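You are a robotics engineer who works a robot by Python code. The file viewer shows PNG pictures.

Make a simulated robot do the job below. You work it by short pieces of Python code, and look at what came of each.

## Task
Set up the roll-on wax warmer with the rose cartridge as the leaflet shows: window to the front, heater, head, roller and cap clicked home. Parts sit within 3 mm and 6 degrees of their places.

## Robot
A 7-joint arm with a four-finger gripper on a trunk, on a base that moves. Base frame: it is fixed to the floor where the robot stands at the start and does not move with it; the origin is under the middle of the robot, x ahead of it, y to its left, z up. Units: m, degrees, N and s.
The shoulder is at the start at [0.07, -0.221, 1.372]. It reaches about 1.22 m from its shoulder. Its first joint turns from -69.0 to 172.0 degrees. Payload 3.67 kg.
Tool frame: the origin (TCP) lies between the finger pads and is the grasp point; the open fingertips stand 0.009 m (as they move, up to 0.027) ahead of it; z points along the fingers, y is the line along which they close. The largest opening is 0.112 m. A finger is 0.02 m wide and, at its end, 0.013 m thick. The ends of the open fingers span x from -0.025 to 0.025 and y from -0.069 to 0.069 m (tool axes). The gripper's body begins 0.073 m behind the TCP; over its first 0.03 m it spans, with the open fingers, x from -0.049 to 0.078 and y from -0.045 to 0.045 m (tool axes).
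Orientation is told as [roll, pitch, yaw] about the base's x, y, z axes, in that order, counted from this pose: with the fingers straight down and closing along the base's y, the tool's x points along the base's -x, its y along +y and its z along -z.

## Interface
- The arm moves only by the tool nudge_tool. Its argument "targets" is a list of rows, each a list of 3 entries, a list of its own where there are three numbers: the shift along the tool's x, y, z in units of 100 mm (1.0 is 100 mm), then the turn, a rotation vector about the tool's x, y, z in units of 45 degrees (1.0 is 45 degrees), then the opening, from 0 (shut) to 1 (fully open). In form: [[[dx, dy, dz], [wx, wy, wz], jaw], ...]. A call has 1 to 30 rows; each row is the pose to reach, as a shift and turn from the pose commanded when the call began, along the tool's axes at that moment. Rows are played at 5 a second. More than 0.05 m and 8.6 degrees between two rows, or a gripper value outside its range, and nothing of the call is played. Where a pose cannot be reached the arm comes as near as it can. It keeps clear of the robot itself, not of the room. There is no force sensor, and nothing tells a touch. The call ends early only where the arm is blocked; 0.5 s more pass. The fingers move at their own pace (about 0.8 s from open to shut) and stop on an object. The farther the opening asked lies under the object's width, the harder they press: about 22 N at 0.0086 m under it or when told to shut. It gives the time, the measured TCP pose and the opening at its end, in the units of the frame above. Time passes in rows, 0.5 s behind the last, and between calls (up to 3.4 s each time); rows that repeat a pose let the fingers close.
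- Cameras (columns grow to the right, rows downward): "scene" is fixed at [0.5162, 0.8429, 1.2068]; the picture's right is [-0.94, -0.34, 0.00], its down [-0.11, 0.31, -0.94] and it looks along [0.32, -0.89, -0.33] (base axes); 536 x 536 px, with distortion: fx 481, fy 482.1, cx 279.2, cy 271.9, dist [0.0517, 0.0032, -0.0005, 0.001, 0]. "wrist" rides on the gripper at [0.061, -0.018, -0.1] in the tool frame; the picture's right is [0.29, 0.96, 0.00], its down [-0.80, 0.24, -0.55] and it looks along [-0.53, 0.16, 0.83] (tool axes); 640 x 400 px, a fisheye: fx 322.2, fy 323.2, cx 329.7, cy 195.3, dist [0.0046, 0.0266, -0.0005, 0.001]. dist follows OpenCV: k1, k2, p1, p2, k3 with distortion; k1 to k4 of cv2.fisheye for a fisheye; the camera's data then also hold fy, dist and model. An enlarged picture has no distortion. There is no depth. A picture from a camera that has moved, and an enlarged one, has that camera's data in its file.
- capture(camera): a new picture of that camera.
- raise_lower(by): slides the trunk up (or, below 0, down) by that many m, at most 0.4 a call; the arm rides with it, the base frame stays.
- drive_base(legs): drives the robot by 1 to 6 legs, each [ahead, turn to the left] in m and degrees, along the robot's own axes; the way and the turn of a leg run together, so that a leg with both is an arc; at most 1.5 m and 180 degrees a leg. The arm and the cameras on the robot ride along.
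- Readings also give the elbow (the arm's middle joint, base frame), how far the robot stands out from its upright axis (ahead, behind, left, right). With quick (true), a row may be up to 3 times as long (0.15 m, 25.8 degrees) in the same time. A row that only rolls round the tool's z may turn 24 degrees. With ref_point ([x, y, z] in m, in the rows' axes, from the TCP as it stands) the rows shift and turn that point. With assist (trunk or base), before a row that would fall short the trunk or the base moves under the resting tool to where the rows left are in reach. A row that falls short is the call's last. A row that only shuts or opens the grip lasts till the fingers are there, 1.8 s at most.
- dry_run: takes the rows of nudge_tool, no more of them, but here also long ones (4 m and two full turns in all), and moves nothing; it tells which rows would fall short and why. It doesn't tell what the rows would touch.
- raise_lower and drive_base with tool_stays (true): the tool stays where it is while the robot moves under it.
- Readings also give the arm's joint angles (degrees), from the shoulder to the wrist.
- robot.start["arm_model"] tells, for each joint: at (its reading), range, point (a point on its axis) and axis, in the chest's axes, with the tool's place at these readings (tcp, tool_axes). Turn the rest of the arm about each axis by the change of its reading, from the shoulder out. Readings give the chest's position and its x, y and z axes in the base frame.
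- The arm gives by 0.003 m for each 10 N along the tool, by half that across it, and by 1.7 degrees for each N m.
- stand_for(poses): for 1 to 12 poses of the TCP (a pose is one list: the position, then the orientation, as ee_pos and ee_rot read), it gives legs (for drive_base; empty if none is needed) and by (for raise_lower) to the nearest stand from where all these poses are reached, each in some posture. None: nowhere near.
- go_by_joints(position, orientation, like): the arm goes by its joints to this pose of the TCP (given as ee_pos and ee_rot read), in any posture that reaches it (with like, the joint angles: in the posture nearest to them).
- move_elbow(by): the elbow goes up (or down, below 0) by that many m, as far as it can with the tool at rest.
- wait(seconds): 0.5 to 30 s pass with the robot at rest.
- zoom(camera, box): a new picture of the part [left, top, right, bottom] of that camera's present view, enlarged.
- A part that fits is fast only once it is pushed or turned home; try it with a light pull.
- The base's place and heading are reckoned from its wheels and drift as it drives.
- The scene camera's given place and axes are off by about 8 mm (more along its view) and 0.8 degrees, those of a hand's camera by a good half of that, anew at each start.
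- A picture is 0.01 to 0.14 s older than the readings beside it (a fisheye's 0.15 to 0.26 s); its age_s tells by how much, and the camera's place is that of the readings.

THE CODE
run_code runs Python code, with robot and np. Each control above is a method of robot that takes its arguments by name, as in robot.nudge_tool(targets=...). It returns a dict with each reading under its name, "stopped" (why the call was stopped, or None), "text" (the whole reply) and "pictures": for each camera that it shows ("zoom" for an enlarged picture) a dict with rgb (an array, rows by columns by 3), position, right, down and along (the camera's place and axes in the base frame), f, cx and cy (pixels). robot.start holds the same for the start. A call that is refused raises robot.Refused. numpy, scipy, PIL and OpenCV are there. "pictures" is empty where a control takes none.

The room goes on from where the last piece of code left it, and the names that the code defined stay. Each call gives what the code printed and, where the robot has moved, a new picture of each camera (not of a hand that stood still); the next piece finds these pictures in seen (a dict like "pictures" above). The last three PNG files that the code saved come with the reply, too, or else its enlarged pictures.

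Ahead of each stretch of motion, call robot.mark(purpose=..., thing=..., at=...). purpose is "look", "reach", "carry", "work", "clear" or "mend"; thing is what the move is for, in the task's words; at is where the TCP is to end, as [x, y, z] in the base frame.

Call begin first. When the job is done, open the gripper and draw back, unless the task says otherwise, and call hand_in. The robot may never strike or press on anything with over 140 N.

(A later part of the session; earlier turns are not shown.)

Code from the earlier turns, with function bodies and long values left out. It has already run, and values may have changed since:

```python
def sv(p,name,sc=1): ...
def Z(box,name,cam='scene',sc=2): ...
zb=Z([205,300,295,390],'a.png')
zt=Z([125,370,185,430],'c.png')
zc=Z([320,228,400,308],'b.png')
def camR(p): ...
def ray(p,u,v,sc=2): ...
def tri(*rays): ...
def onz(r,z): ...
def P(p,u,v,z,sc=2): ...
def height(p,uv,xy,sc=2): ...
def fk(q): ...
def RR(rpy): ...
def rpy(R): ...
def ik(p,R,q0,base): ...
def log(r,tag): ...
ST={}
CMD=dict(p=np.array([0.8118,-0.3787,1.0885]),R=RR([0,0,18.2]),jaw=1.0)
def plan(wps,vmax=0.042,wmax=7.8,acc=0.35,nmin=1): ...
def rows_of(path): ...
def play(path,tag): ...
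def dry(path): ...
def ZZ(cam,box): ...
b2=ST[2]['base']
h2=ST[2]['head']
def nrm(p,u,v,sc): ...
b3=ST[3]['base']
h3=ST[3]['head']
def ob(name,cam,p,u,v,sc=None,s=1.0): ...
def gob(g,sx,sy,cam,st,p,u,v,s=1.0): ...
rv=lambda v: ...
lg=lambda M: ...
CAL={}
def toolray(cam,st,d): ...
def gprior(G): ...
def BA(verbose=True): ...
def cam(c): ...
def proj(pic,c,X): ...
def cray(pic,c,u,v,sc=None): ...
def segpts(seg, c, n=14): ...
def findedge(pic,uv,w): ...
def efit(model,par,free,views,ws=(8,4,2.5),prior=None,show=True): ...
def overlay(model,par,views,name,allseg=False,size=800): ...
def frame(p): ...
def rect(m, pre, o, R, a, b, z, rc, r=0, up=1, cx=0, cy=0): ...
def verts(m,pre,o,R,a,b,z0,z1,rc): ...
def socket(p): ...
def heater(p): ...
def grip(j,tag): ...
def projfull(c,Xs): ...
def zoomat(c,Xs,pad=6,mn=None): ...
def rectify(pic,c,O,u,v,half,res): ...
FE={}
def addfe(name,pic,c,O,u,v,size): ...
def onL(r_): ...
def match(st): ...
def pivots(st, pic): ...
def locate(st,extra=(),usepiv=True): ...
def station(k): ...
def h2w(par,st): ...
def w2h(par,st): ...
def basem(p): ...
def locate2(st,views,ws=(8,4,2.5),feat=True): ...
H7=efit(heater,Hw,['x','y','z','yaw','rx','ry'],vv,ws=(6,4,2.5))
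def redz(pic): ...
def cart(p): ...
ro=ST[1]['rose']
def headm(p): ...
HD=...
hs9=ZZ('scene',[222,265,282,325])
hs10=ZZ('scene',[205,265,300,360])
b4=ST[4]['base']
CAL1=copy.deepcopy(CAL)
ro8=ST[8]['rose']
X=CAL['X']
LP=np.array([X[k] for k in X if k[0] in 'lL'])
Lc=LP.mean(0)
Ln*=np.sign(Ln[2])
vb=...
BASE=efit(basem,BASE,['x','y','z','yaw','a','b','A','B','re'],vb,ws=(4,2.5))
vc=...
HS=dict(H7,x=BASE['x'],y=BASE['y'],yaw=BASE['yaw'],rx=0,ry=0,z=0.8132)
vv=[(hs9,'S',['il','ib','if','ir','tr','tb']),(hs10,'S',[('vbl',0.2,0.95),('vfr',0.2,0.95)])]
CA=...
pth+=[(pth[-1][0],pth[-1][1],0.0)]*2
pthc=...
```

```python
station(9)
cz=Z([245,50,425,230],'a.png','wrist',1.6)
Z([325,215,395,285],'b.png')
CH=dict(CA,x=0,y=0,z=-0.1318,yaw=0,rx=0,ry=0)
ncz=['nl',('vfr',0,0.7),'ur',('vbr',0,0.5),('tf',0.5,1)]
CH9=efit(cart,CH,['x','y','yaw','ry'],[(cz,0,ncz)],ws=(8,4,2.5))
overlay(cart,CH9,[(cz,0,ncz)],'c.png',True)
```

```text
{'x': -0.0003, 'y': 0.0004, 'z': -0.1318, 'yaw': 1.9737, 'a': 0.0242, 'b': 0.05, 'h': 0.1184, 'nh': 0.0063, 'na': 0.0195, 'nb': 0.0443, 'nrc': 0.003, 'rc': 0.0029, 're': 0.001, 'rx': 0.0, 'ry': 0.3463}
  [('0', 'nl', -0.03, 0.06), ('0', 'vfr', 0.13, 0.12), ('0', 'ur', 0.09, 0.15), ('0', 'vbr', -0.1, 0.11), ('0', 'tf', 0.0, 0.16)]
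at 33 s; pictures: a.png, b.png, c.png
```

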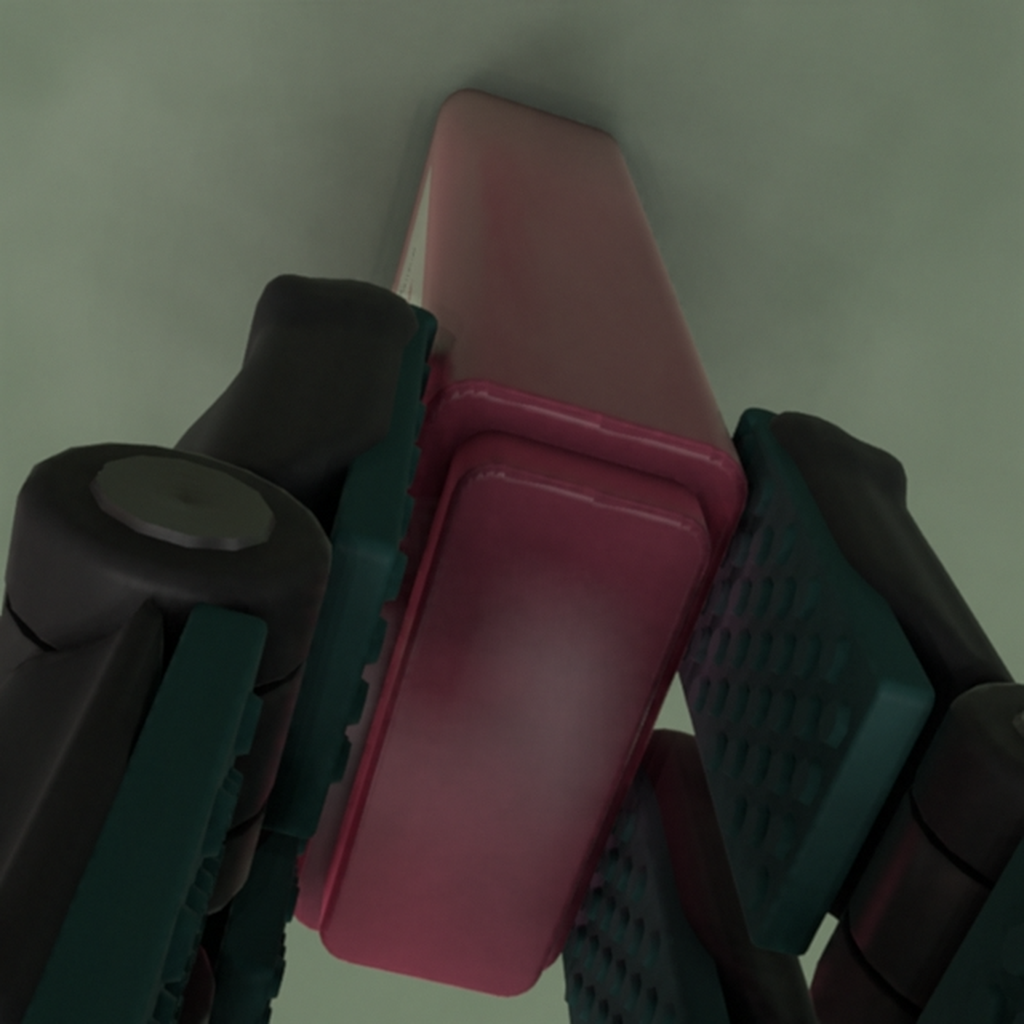

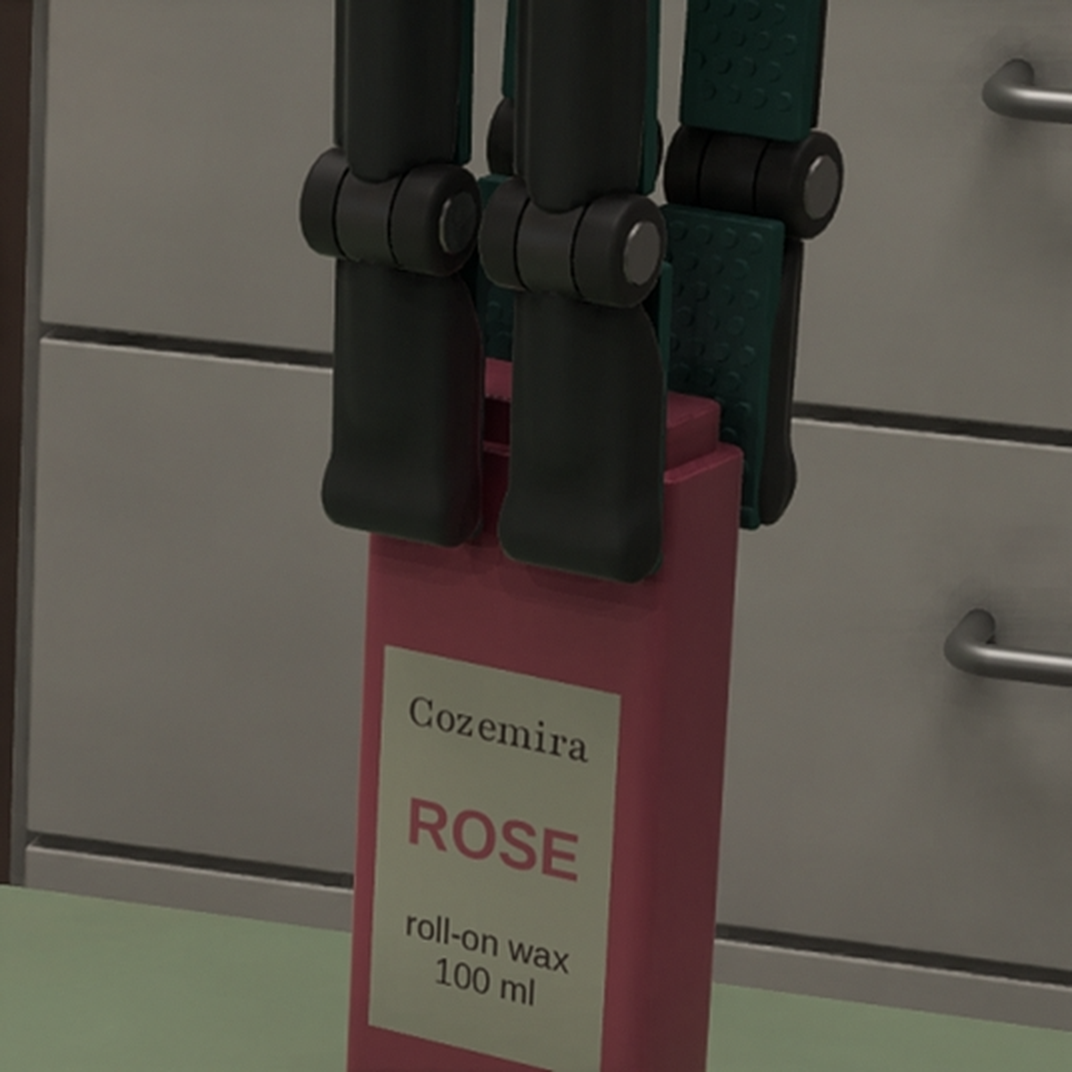

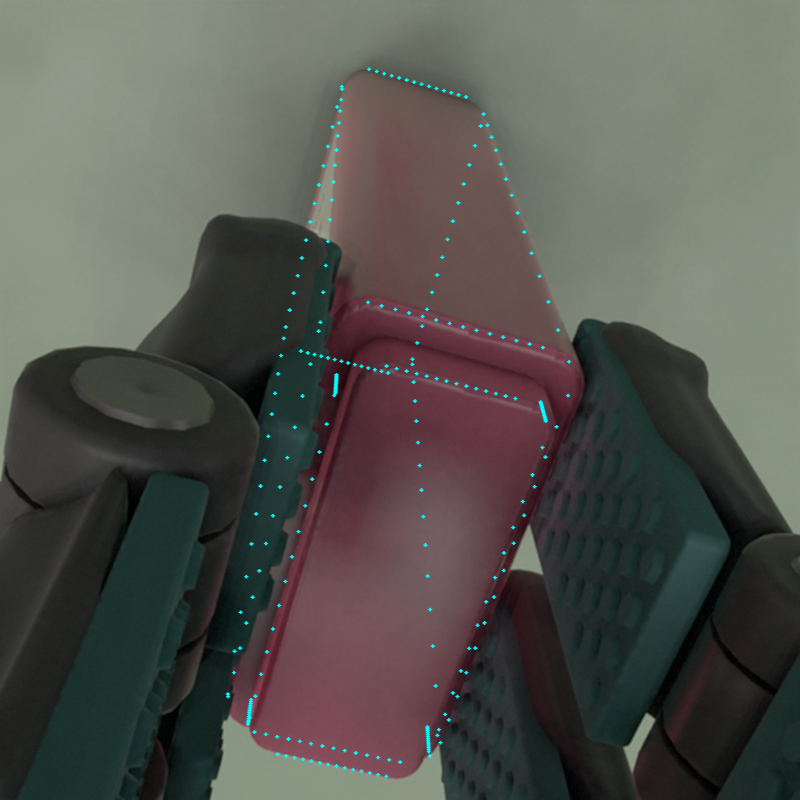

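```python
robot.mark(purpose='carry',thing='rose cartridge',at=[0.8157,0.153,1.066])
pthc=plan([([0.695,-0.191,0.955],[0,0,-20.6],None),([0.735,-0.08,1.04],[0,0,20],None),([0.803,0.115,1.087],[0,0,77],None),([0.8166,0.1521,1.0655],[0,0,84.85],None)],vmax=0.03,acc=0.14)
r=play(pthc,'rose over heater')
```

```text
rose over heater t 37.9 pos [0.8142, 0.1534, 1.0674] rot [0.3, 0.1, 84.9] w 0.0253 q [137.4, -13.0, 7.1, 114.1, 12.5, -22.5, -64.2] stopped None base [0.169, 0.0231, 18.4] chest [0.1688, 0.0257, 1.3705]
  cmd [0.8166 0.1521 1.0655] [ 0.    0.   84.85] diff mm [-2.4  1.3  1.9]
at 38 s; pictures: scene, wrist
```

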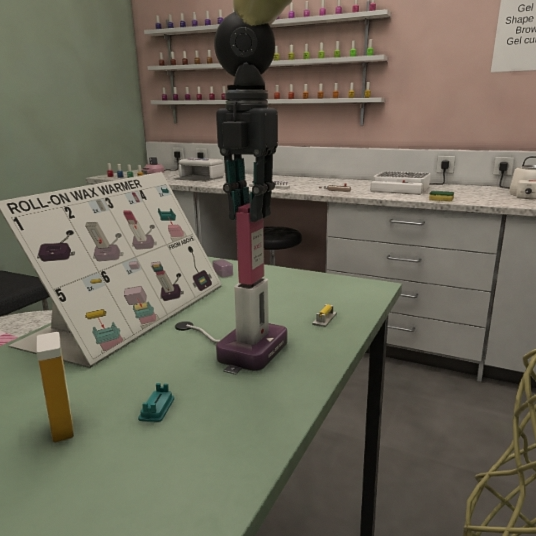

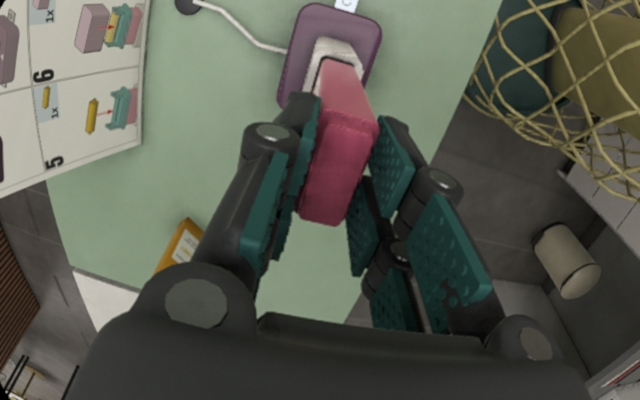

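```python
station(10);locate(10)
bz=ZZ('wrist',[268,0,398,130]);cf=ZZ('wrist',[298,30,378,110]);cz=ZZ('wrist',[245,50,425,230])
cs=ZZ('scene',[205,200,300,295]);cs2=ZZ('scene',[222,250,282,310])
HS=dict(HS,x=0.8157,z=0.8131,rc=0.0065)
locate2(10,[(bz,basem(BASE),['ur',('tf',0,0.4),('ub',0,0.7)]),(cf,heater(HS),['ir',('tb',0,0.6),('ib',0,0.3)])],ws=(6,4,2.5))
Cw=h2w(dict(CA,x=0,y=0.0004,z=-0.1318,yaw=0,rx=0,ry=0),10);print({k:round(float(v),4) for k,v in Cw.items()})
vv=[(cf,10,['ur',('vfr',0,0.5)]),(cz,10,['nl',('vfr',0,0.7)]),(cs,'S',['ul','uf',('vbl',0,0.8),('vfr',0,0.8)])]
overlay(cart,Cw,vv,'a.png',False,640)
overlay(heater,HS,[(cf,10,['ir','ib','if','tb']),(cs2,'S',['il','if','ib'])],'b.png')
```

```text
st 10 [0.8149 0.1522 1.0666] [ 0.19 -0.02 84.72] vs cmd mm [-1.66  0.11  1.14] deg [ 0.04  0.18 -0.13] sd [0.35 0.65 0.19]
   [('Larr', 0.2), ('Lcap', 0.8), ('L56', 0.7), ('L2tab', 1.3), ('L6', 0.8), ('L5', 0.4), ('L1x', 0.5), ('L5a', 0.5), ('L5b', 0.6), ('L5c', 1.9), ('L5d', 0.1), ('L5e', 0.3), ('piv', 0.9), ('piv', 0.5)]
st 10 [0.8151 0.152  1.0664] [ 0.09 -0.01 84.79] vs cmd mm [-1.55 -0.07  0.9 ] deg [ 0.02  0.09 -0.06] sd [0.11 0.17 0.16]
   ([0.9, 0.9, 0.9, 0.9, 0.9, 0.7, 0.7, 0.6, 0.7, 1.1, 0.6, 0.6, 1.4, 0.9], [('ur', -0.04, 0.04), ('tf', -0.0, 0.03), ('ub', 0.44, 0.02), ('ir', 0.06, 0.01), ('tb', -0.13, 0.02), ('ib', -0.07, 0.0)])
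{'x': 0.8149, 'y': 0.1525, 'z': 0.9346, 'yaw': -5.2056, 'a': 0.0242, 'b': 0.05, 'h': 0.1184, 'nh': 0.0063, 'na': 0.0195, 'nb': 0.0443, 'nrc': 0.003, 'rc': 0.0029, 're': 0.001, 'rx': 0.0103, 'ry': 0.0898}
at 38 s; pictures: a.png, b.png
```

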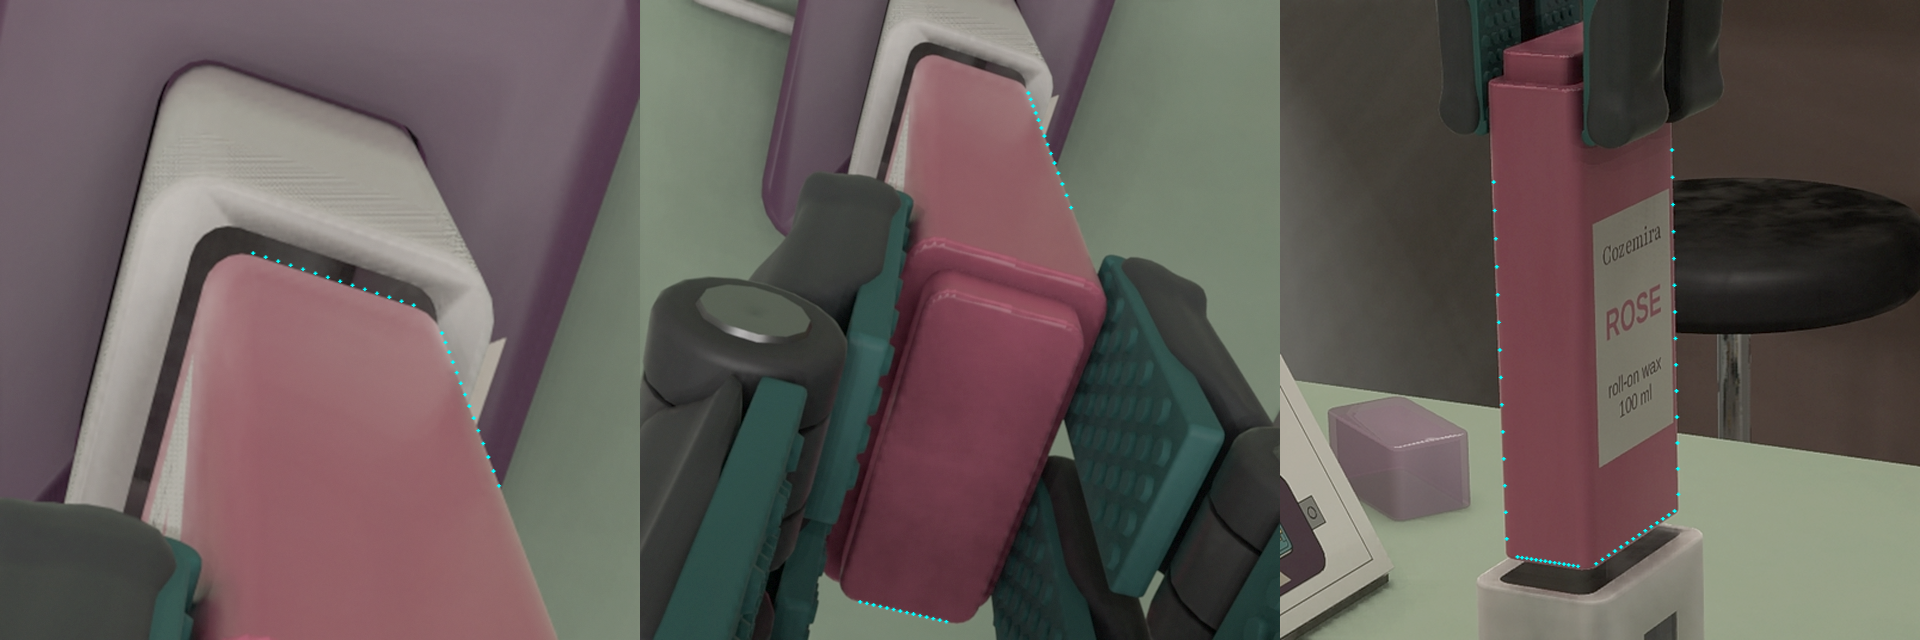

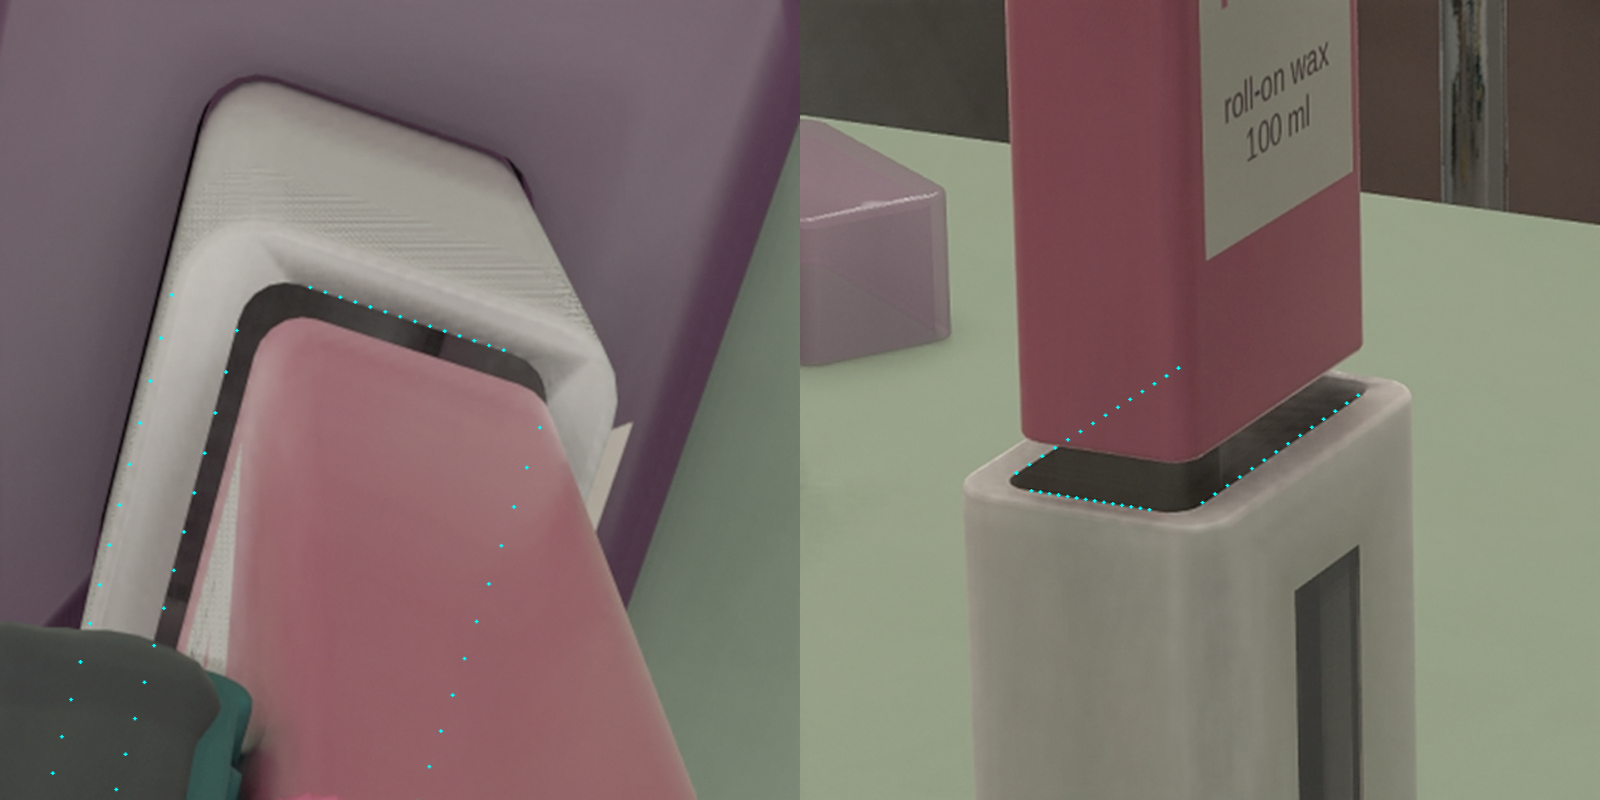

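```python
vv=[(cf,10,['ur',('vfr',0,0.5),('ub',0,0.85)]),(cz,10,['nl',('vfr',0,0.7)]),(cs,'S',['ul','uf',('vbl',0,0.8),('vfr',0,0.8)]),(cs2,'S',['ul','uf'])]
C10=efit(cart,Cw,['x','y','z','yaw','rx','ry'],vv,ws=(5,3,2.5))
C10b=efit(cart,C10,['x','y','z','yaw','rx','ry','a','b'],vv,ws=(3,2.5))
print(w2h(C10,10))
overlay(cart,C10,[vv[0],vv[2]],'a.png')
```

```text
{'x': 0.8149, 'y': 0.1527, 'z': 0.9338, 'yaw': -5.4673, 'a': 0.0242, 'b': 0.05, 'h': 0.1184, 'nh': 0.0063, 'na': 0.0195, 'nb': 0.0443, 'nrc': 0.003, 'rc': 0.0029, 're': 0.001, 'rx': -0.1726, 'ry': -0.1372}
  [('10', 'ur', 0.03, 0.04), ('10', 'vfr', 0.06, 0.04), ('10', 'ub', -0.1, 0.08), ('10', 'nl', 0.0, 0.02), ('10', 'vfr', 0.13, 0.17), ('S', 'ul', -0.07, 0.08), ('S', 'uf', 0.13, 0.13), ('S', 'vbl', 0.31, 0.18), ('S', 'vfr', 0.04, 0.07), ('S', 'ul', -0.05, 0.07), ('S', 'uf', 0.22, 0.12)]
{'x': 0.8148, 'y': 0.1529, 'z': 0.9339, 'yaw': -4.9442, 'a': 0.0246, 'b': 0.0502, 'h': 0.1184, 'nh': 0.0063, 'na': 0.0195, 'nb': 0.0443, 'nrc': 0.003, 'rc': 0.0029, 're': 0.001, 'rx': -0.0411, 'ry': 0.1177}
  [('10', 'ur', -0.01, 0.02), ('10', 'vfr', -0.05, 0.06), ('10', 'ub', 0.02, 0.06), ('10', 'nl', 0.0, 0.01), ('10', 'vfr', 0.08, 0.17), ('S', 'ul', -0.05, 0.08), ('S', 'uf', -0.02, 0.1), ('S', 'vbl', 0.06, 0.13), ('S', 'vfr', 0.01, 0.1), ('S', 'ul', 0.02, 0.06), ('S', 'uf', 0.1, 0.1)]
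{'x': np.float64(2.7401049072303974e-05), 'y': np.float64(0.0006531874356457718), 'z': np.float64(-0.1326132284885536), 'yaw': np.float64(-0.2616580130686324), 'a': np.float64(0.024158387398491528), 'b': np.float64(0.04996608468203279), 'h': np.float64(0.1184266796353209), 'nh': np.float64(0.00633996852802018), 'na': np.float64(0.01946560852639162), 'nb': np.float64(0.044299883590292556), 'nrc': 0.003, 'rc': np.float64(0.002921132937277354), 're': 0.001, 'rx': np.float64(-0.1825029836604481), 'ry': np.float64(-0.2270328575313245)}
at 38 s; pictures: a.png
```

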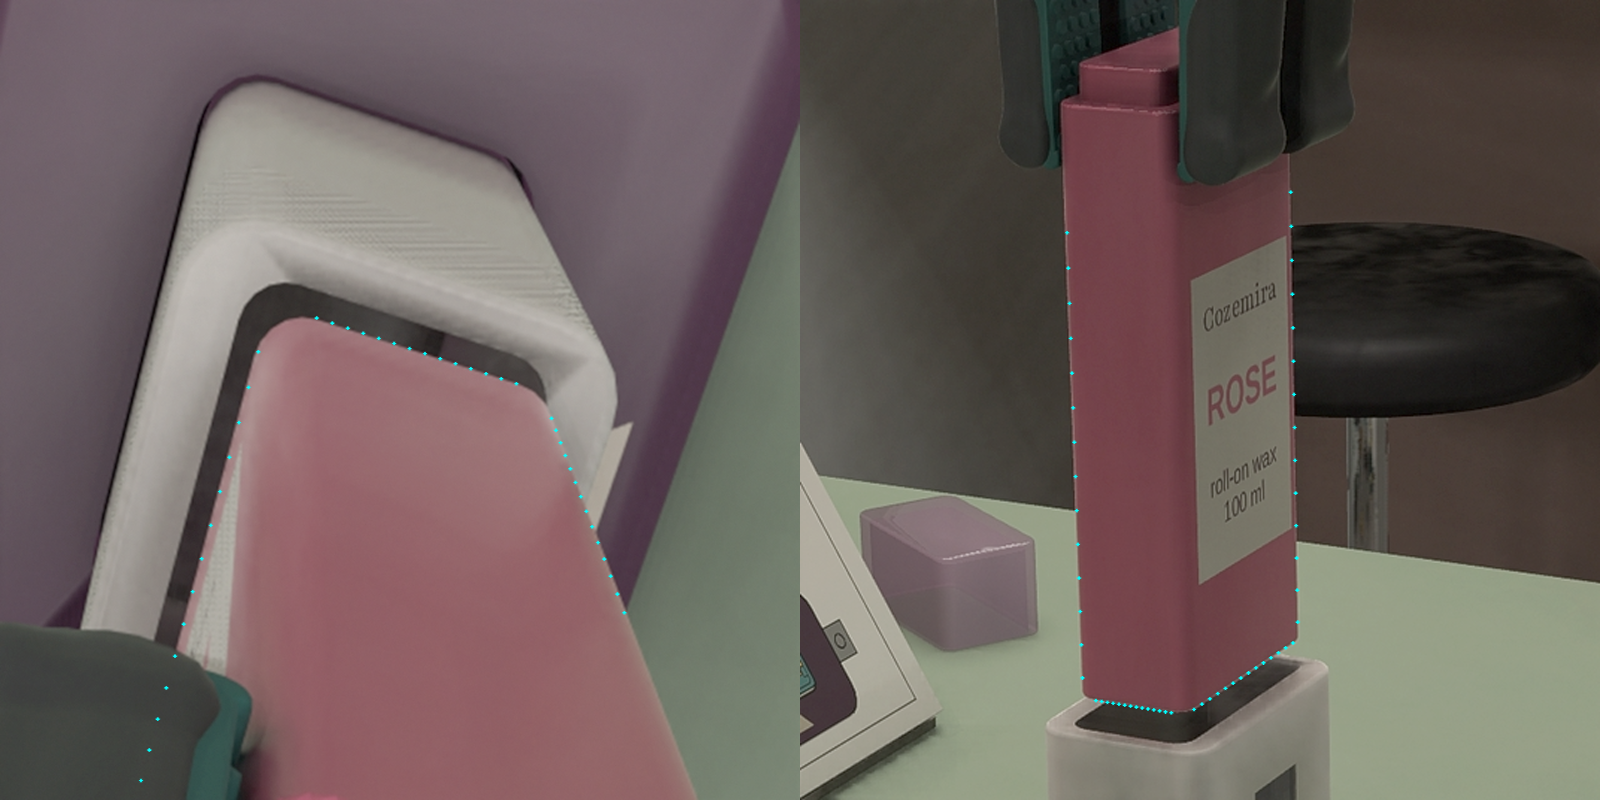

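```python
robot.mark(purpose='carry',thing='rose cartridge',at=[0.8157,0.1524,0.962])
CA.update(a=0.0246,b=0.0502)
p1=plan([([0.8175,0.1522,1.062],[0,0,84.8],None),([0.8175,0.1522,1.052],[0,0,84.8],None)],vmax=0.005,acc=2)
zs=[1.044,1.031,1.016,1.001,0.987,0.976,0.968,0.963,0.9595,0.9575,0.9575]
p1=p1+[(np.array([np.interp(z,[0.96,1.06],[0.8169,0.8175]),np.interp(z,[0.96,1.06],[0.1518,0.1522]),z]),RR([0,0,84.8]),0.0) for z in zs]
print([round(p[0][2],4) for p in p1])
r=play(p1,'rose in')
```

```text
[np.float64(1.0628), np.float64(1.0588), np.float64(1.0548), np.float64(1.052), np.float64(1.044), np.float64(1.031), np.float64(1.016), np.float64(1.001), np.float64(0.987), np.float64(0.976), np.float64(0.968), np.float64(0.963), np.float64(0.9595), np.float64(0.9575), np.float64(0.9575)]
rose in t 41.0 pos [0.8155, 0.1522, 0.964] rot [0.3, 0.2, 84.9] w 0.0253 q [126.2, -13.3, 6.0, 110.7, 11.3, -15.0, -63.4] stopped None base [0.169, 0.0231, 18.4] chest [0.1668, 0.0252, 1.3718]
  cmd [0.8169 0.1518 0.9575] [ 0.   0.  84.8] diff mm [-1.4  0.4  6.5]
at 41 s; pictures: scene, wrist
```

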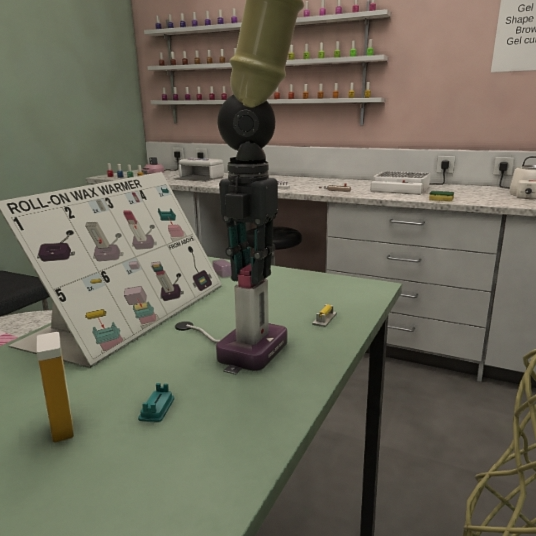

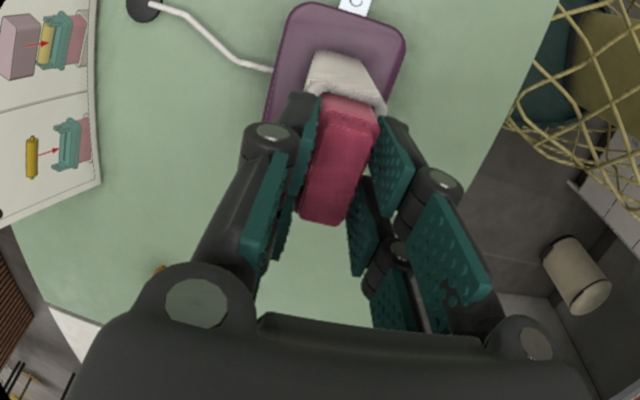

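```python
station(11);locate(11)
bz=ZZ('wrist',[255,0,425,170]);cz=ZZ('wrist',[245,50,425,230]);cs2=Z([222,245,282,305],'b.png')
locate2(11,[(bz,basem(BASE),['ur',('tf',0,0.55),('ub',0,0.4)])],ws=(6,4,2.5))
CH=w2h(dict(C10b,a=0.0246,b=0.0502),10)
C11=h2w(CH,11);print({k:round(float(v),4) for k,v in C11.items()})
overlay(cart,C11,[(cz,11,[]),(cs2,'S',[])],'a.png',True)
```

```text
st 11 [0.8156 0.1528 0.9636] [ 0.08  0.07 84.88] vs cmd mm [-1.33  1.    6.06] deg [-0.06  0.08  0.08] sd [0.26 0.4  0.23]
   [('Larr', 0.8), ('L56', 0.2), ('L5a', 0.2), ('L5b', 0.3), ('L5c', 0.2), ('L5d', 0.4), ('L5e', 0.4), ('piv', 0.8), ('piv', 0.3)]
st 11 [0.8156 0.1527 0.9635] [ 0.08  0.09 84.91] vs cmd mm [-1.26  0.91  6.02] deg [-0.08  0.09  0.11] sd [0.13 0.23 0.15]
   ([0.4, 0.1, 0.2, 0.2, 0.2, 0.3, 0.3, 0.6, 0.5], [('ur', 0.0, 0.04), ('tf', 0.06, 0.1), ('ub', 0.0, 0.07)])
{'x': 0.8154, 'y': 0.1533, 'z': 0.831, 'yaw': -4.8256, 'a': 0.0246, 'b': 0.0502, 'h': 0.1184, 'nh': 0.0063, 'na': 0.0195, 'nb': 0.0443, 'nrc': 0.003, 'rc': 0.0029, 're': 0.001, 'rx': -0.1406, 'ry': 0.1064}
at 41 s; pictures: b.png, a.png
```

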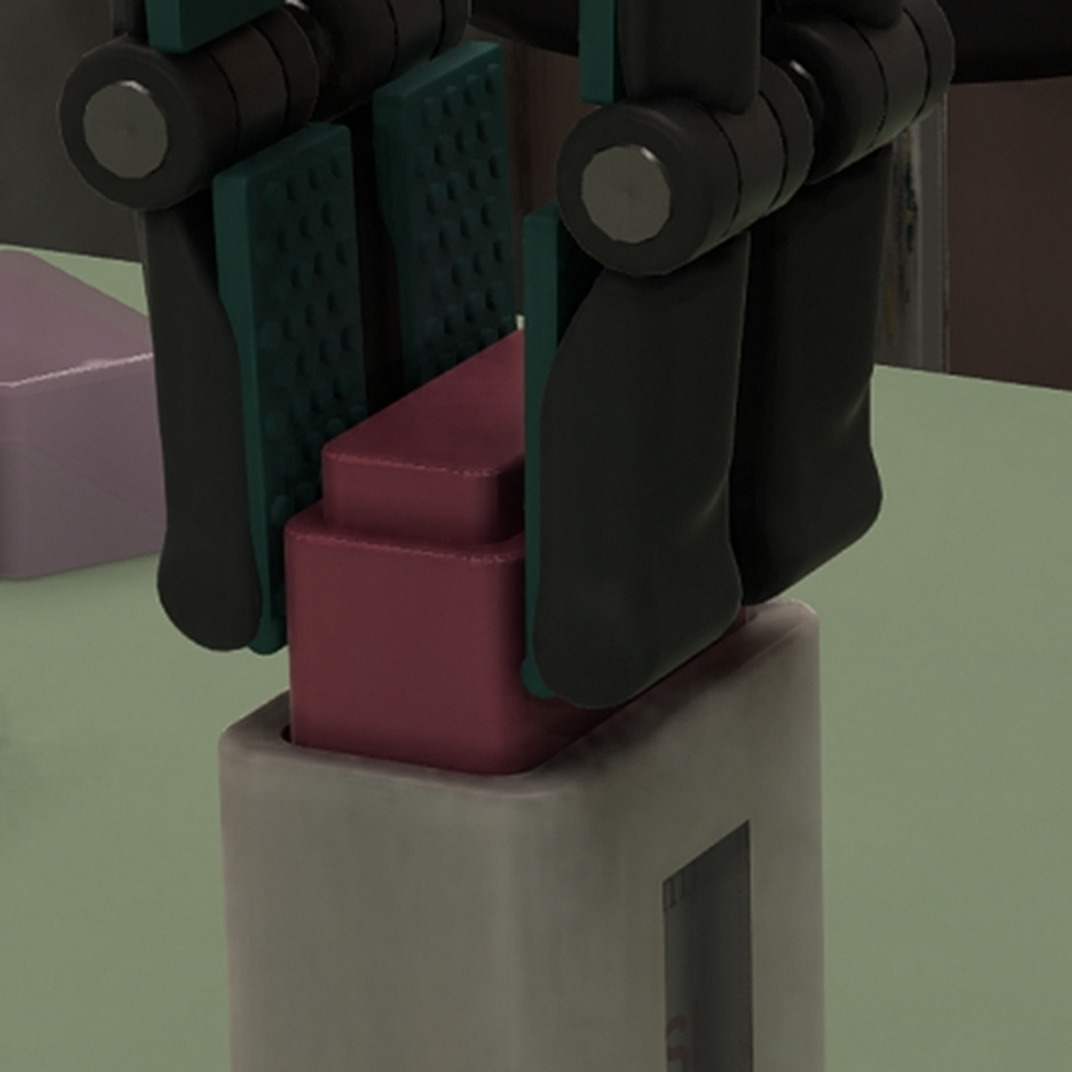

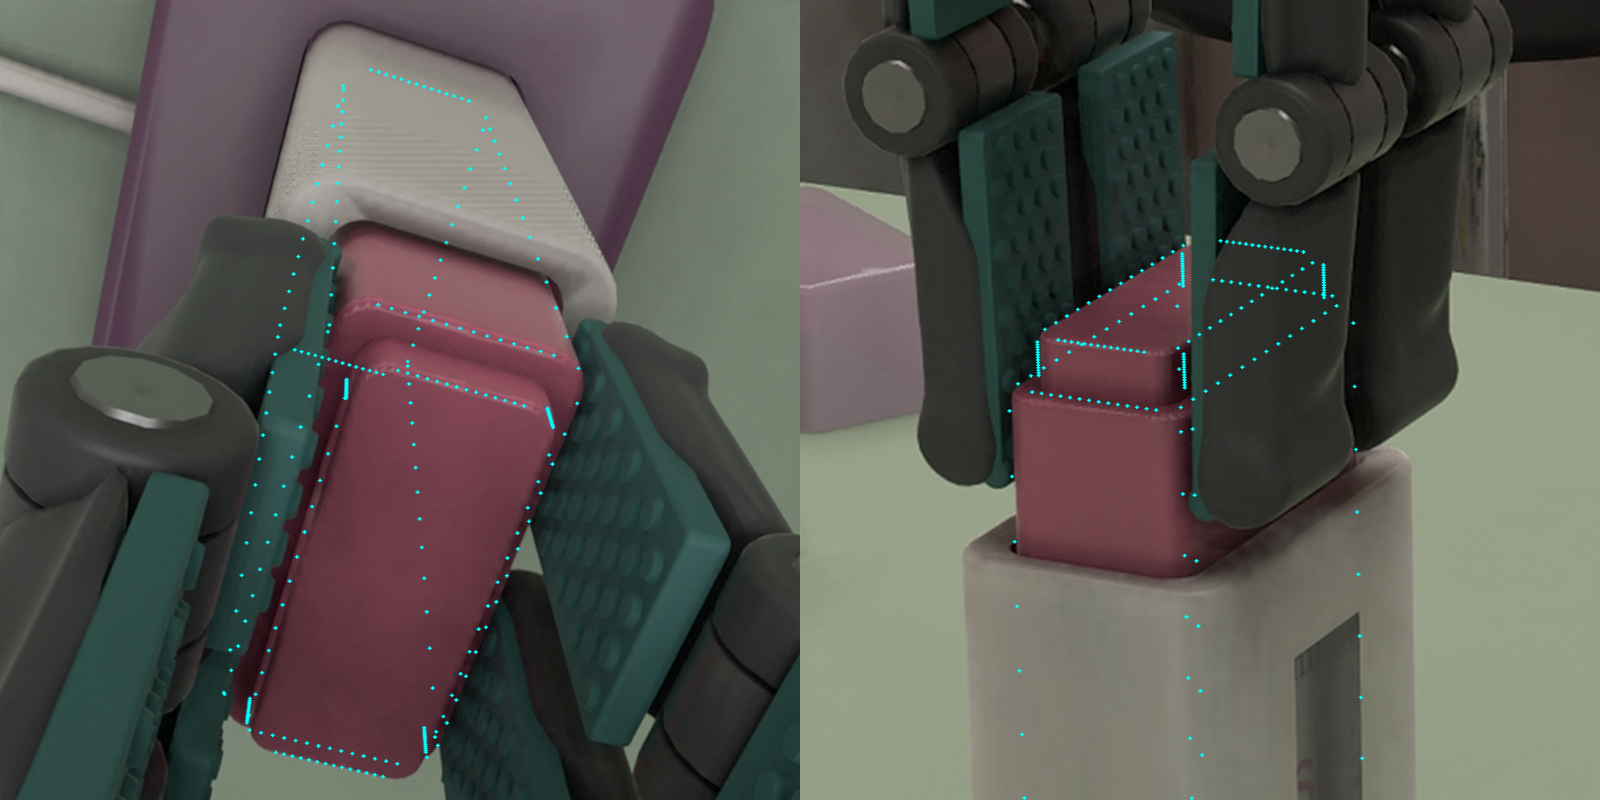

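```python
c4=(X['p1']+X['p2']+X['p3']+X['p4'])/4
HD.update(x=c4[0],y=c4[1],z=0.7992,a=0.0325,b=0.059,ph=0.0252)
vd=[(zt,'S',['ul','tb','sf','sb','RBr','RFr','RBvbl','RFvfr','LBvbl']),(h3,3,['ub','ur','tf','sf','sb','sl','sr','LFf','LFl','RFf','RFl','LBl','RBl']),(h2,2,['ur','Fb','Ff','LBl','LFl',('sf',0.3,1),('sb',0.3,1),'sl'])]
HD=efit(headm,HD,['x','y','yaw','a','b','ba','h','sa','sb','pa','pb','px','py','ph'],vd,ws=(5,3,2.5))
overlay(headm,HD,vd,'a.png',True,640)
robot.mark(purpose='clear',thing='rose cartridge',at=[0.816,0.153,1.0])
r=play([(np.array([0.8169,0.1518,0.9620]),CMD['R'],0.0)]+[(np.array([0.8169,0.1518,0.9626]),CMD['R'],0.45)]*2,'release rose')
robot.mark(purpose='reach',thing='head',at=[0.8797,0.355,0.83])
pth=plan([([0.8169,0.1525,0.99],[0,0,84.8],0.45),([0.83,0.20,1.003],[0,0,88],0.45),([0.872,0.33,0.94],[0,0,100],0.45),([0.8812,0.3545,0.865],[0,0,102.7],0.45)],vmax=0.036,acc=0.22)
r=play(pth,'above head')
```

```text
{'x': 0.8796, 'y': 0.3555, 'z': 0.7992, 'yaw': 12.7075, 'a': 0.0344, 'b': 0.0598, 'fh': 0.004, 'ba': 0.0282, 'bb': 0.053, 'h': 0.0125, 'sa': 0.003, 'sb': 0.0379, 'pa': -1.2744, 'pb': 0.0038, 'px': 0.6461, 'py': 0.0248, 'ph': 0.0254}
  [('S', 'ul', 0.02, 0.05), ('S', 'tb', 0.01, 0.04), ('S', 'sf', 0.1, 0.08), ('S', 'sb', 0.05, 0.06), ('S', 'RBr', -0.06, 0.03), ('S', 'RFr', -0.02, 0.09), ('S', 'RBvbl', -0.02, 0.03), ('S', 'RFvfr', 0.08, 0.02), ('S', 'LBvbl', 0.07, 0.03), ('3', 'ub', 0.04, 0.02), ('3', 'ur', -0.02, 0.01), ('3', 'tf', 0.01, 0.02), ('3', 'sf', 0.03, 0.02), ('3', 'sb', 0.02, 0.03), ('3', 'sl', -0.03, 0.0), ('3', 'sr', -0.03, 0.01), ('3', 'LFf', 0.04, 0.02), ('3', 'LFl', -0.04, 0.0), ('3', 'RFf', -0.04, 0.02), ('3', 'RFl', 0.0, 0.0), ('3', 'LBl', 0.01, 0.0), ('3', 'RBl', -0.01, 0.04), ('2', 'ur', 0.01, 0.06), ('2', 'Fb', 0.01,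 0.03), ('2', 'Ff', 0.08, 0.08), ('2', 'LBl', 0.06, 0.31), ('2', 'LFl', -0.14, 0.0), ('2', 'sf', -0.21, 0.04), ('2', 'sb', -0.07, 0.03), ('2', 'sl', -0.01, 0.02)]
release rose t 41.9 pos [0.8156, 0.1519, 0.9639] rot [0.3, 0.2, 84.9] w 0.0509 q [126.3, -13.2, 6.0, 110.8, 11.3, -14.9, -63.3] stopped None base [0.169, 0.0231, 18.4] chest [0.169, 0.0252, 1.3708]
  cmd [0.8169 0.1518 0.9626] [ 0.   0.  84.8] diff mm [-1.3  0.1  1.3]
above head t 45.0 pos [0.8791, 0.3557, 0.8651] rot [0.1, 0.2, 103.0] w 0.0509 q [107.4, -16.9, 14.7, 77.9, -18.6, -30.5, -48.0] stopped None base [0.169, 0.0231, 18.4] chest [0.1688, 0.0255, 1.3707]
  cmd [0.8812 0.3545 0.865 ] [  0.    0.  102.7] diff mm [-2.1  1.2  0.1]
at 45 s; pictures: scene, wrist, a.png
```

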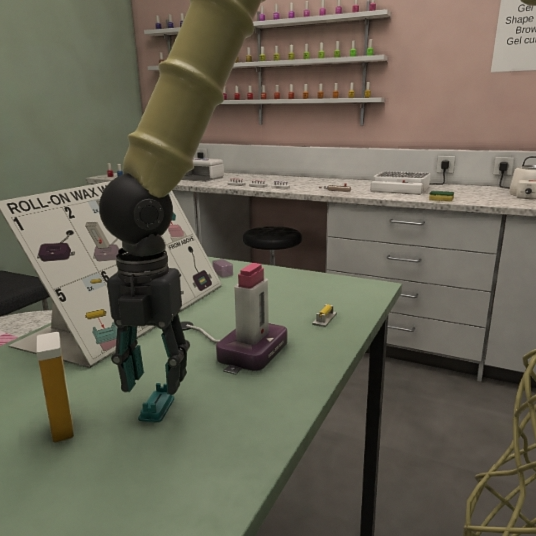

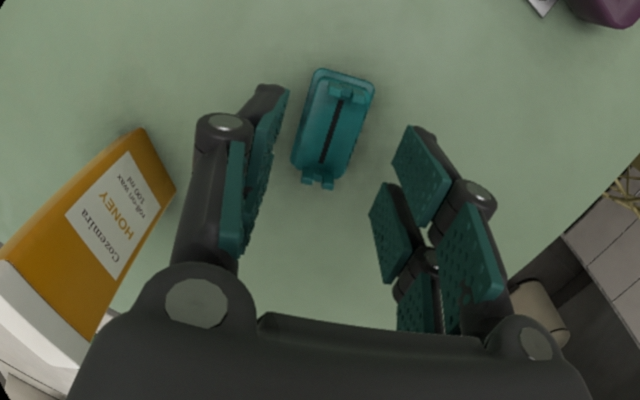

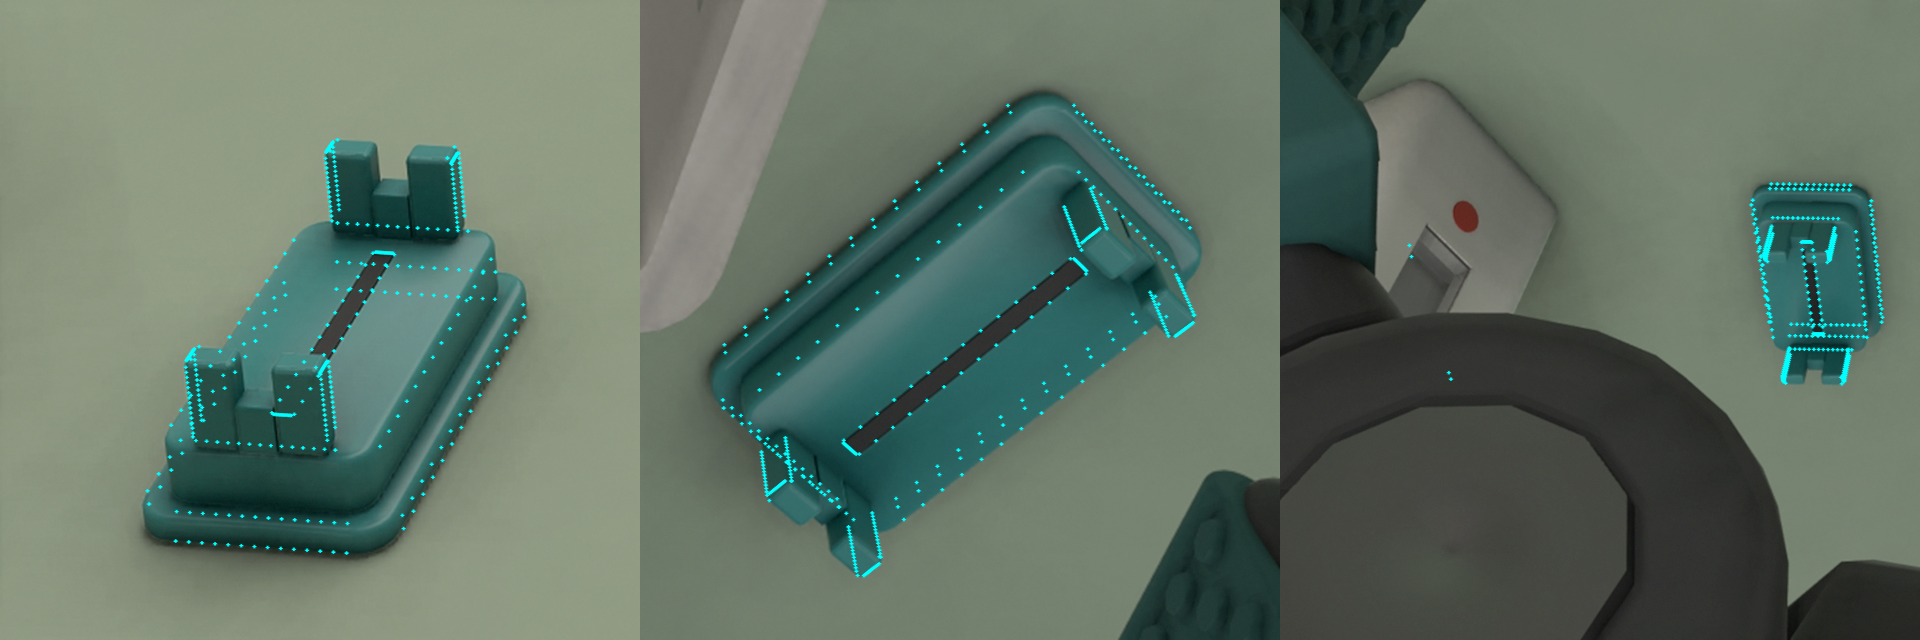

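```python
HD.update(pa=0.0062,px=0.0058)
station(12);locate(12)
hz=ZZ('wrist',[268,62,398,192]);ST[12]['head']=hz
locate2(12,[(hz,headm(HD),['sf','sb','sl','LFl','LBl','LFf','LBb','RFf','RBb'])],ws=(8,4,2.5))
vd2=[vd[0],vd[1],(hz,12,['sf','sb','sl','LFl','LBl','LFf','LBb','LBf','LFb','RFf','RBb','ur','ub','Ff'])]
HD=efit(headm,HD,['a','b','ba','pa','px','fh'],vd2,ws=(4,2.5),prior=dict(fh=(0.004,0.0003)))
overlay(headm,HD,[vd2[2]],'a.png',True,1000)
ns=ZZ('scene',[222,245,282,305])
CS=dict(C11,x=0.8157,y=0.1529,rx=0,ry=0,yaw=-5.14)
vn=[(ns,'S',['nb','nr','wbl','wfr',('vbl',0.86,1),('vfr',0.86,1),'nl','tl'])]
CS=efit(cart,CS,['x','z','yaw','nh'],vn,ws=(5,3,2.5))
overlay(cart,CS,vn,'b.png',True,1000)
```

```text
st 12 [0.8792 0.3558 0.8673] [  0.09   0.21 102.96] vs cmd mm [-2.02  1.3   2.26] deg [-0.22  0.04  0.26] sd [0.54 0.68 0.39]
   [('piv', 1.1), ('piv', 0.9)]
st 12 [0.8792 0.3555 0.8672] [  0.12   0.25 102.83] vs cmd mm [-1.98  1.    2.18] deg [-0.27  0.06  0.13] sd [0.07 0.09 0.17]
   ([1.5, 0.9], [('sf', -0.03, 0.03), ('sb', 0.04, 0.03), ('sl', -0.0, 0.02), ('LFl', -0.0, 0.03), ('LBl', 0.02, 0.03), ('LFf', -0.03, 0.02), ('LBb', 0.1, 0.02), ('RFf', -0.03, 0.02), ('RBb', -0.04, 0.02)])
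{'x': 0.8796, 'y': 0.3555, 'z': 0.7992, 'yaw': 12.7075, 'a': 0.0339, 'b': 0.0596, 'fh': 0.0037, 'ba': 0.0282, 'bb': 0.053, 'h': 0.0125, 'sa': 0.003, 'sb': 0.0379, 'pa': 0.0063, 'pb': 0.0038, 'px': 0.0057, 'py': 0.0248, 'ph': 0.0254}
  [('S', 'ul', 0.07, 0.04), ('S', 'tb', 0.03, 0.04), ('S', 'sf', 0.08, 0.07), ('S', 'sb', 0.04, 0.06), ('S', 'RBr', 0.0, 0.04), ('S', 'RFr', -0.0, 0.04), ('S', 'RBvbl', -0.0, 0.02), ('S', 'RFvfr', 0.04, 0.03), ('S', 'LBvbl', 0.08, 0.04), ('3', 'ub', -0.15, 0.02), ('3', 'ur', -0.08, 0.02), ('3', 'tf', 0.01, 0.02), ('3', 'sf', 0.03, 0.02), ('3', 'sb', 0.0, 0.03), ('3', 'sl', -0.03, 0.0), ('3', 'sr', -0.03, 0.0), ('3', 'LFf', 0.06, 0.02), ('3', 'LFl', 0.03, 0.02), ('3', 'RFf', -0.02, 0.01), ('3', 'RFl', 0.06, 0.1), ('3', 'LBl', 0.03, 0.01), ('3', 'RBl', 0.15, 0.04), ('12', 'sf', -0.04, 0.03), ('12', 'sb', 0.04, 0.04), ('12', 'sl', 0.0, 0.02), ('12', 'LFl', -0.0, 0.03), ('12', 'LBl', 0.0, 0.03), ('12', 'LFf', -0.03, 0.02), ('12', 'LBb', 0.09, 0.02), ('12', 'LBf', 0.01, 0.04), ('12', 'LFb', 0.01, 0.08), ('12', 'RFf', -0.0, 0.02), ('12', 'RBb', -0.05, 0.02), ('12', 'ur', 0.16, 0.02), ('12', 'ub', 0.07, 0.01), ('12', 'Ff', -0.01, 0.02)]
{'x': 0.8153, 'y': 0.1529, 'z': 0.831, 'yaw': -4.6771, 'a': 0.0246, 'b': 0.0502, 'h': 0.1184, 'nh': 0.0062, 'na': 0.0195, 'nb': 0.0443, 'nrc': 0.003, 'rc': 0.0029, 're': 0.001, 'rx': 0.0, 'ry': 0.0}
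  [('S', 'nb', 0.06, 0.03), ('S', 'nr', -0.25, 0.03), ('S', 'wbl', 0.02, 0.02), ('S', 'wfr', 0.01, 0.01), ('S', 'vbl', 0.02, 0.03), ('S', 'vfr', 0.01, 0.03), ('S', 'nl', 0.4, 0.14), ('S', 'tl', -0.0, 0.1)]
at 45 s; pictures: a.png, b.png
```

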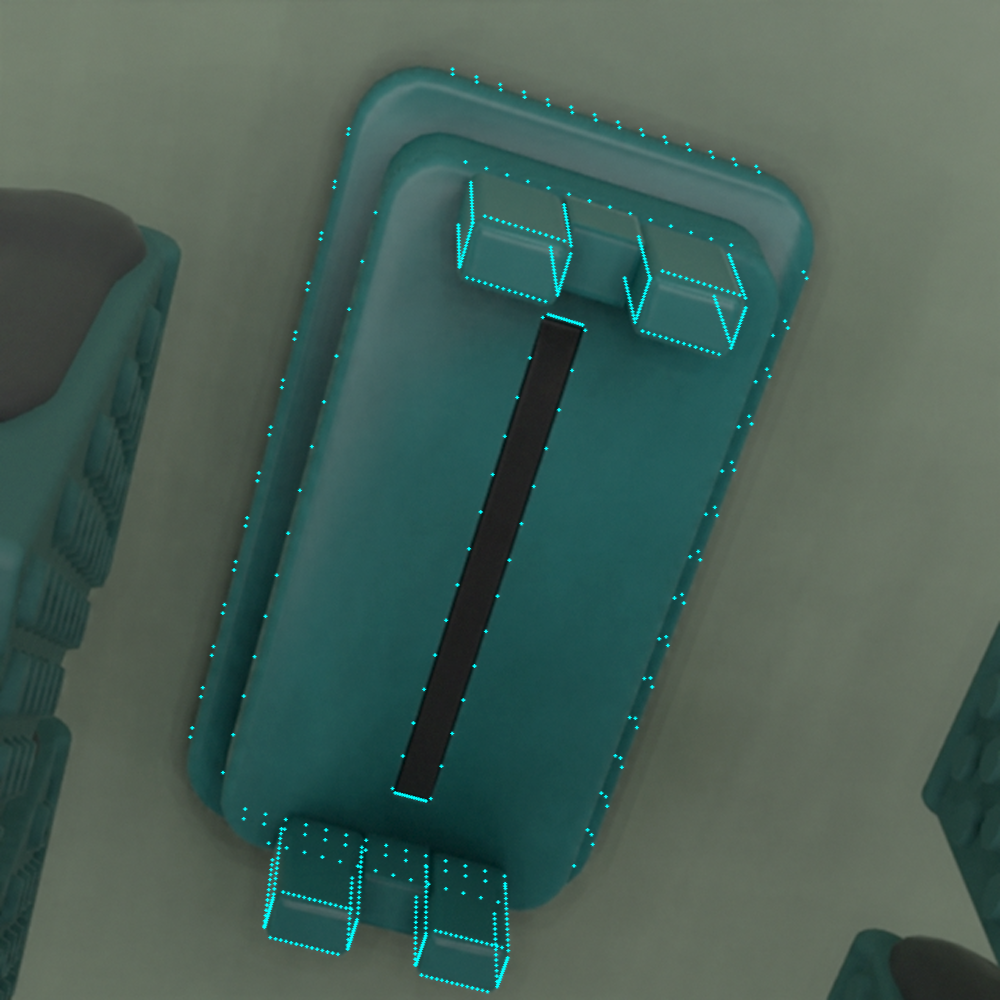

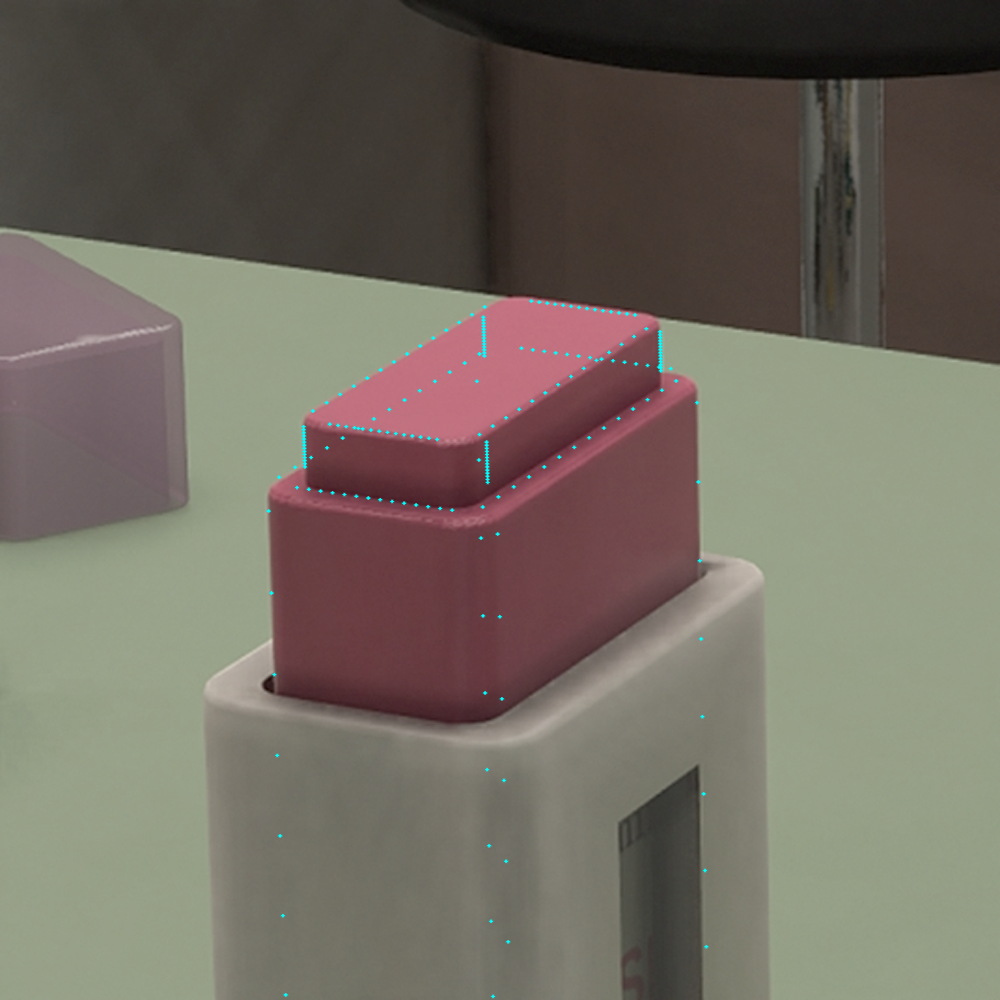

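```python
robot.mark(purpose='reach',thing='head',at=[0.8796,0.3555,0.831])
pth=plan([([0.8816,0.3545,0.8297],[0,0,102.6],0.42)],vmax=0.014,acc=0.3)
pth+=[(pth[-1][0],pth[-1][1],0.0)]*2
r=play(pth,'grip head')
```

```text
grip head t 47.2 pos [0.8799, 0.3544, 0.8313] rot [0.1, 0.1, 102.6] w 0.0281 q [103.8, -17.3, 13.5, 75.2, -18.9, -29.6, -47.7] stopped None base [0.169, 0.0231, 18.4] chest [0.1688, 0.0251, 1.3707]
  cmd [0.8816 0.3545 0.8297] [  0.    0.  102.6] diff mm [-1.7 -0.1  1.6]
at 47 s; pictures: scene, wrist
```

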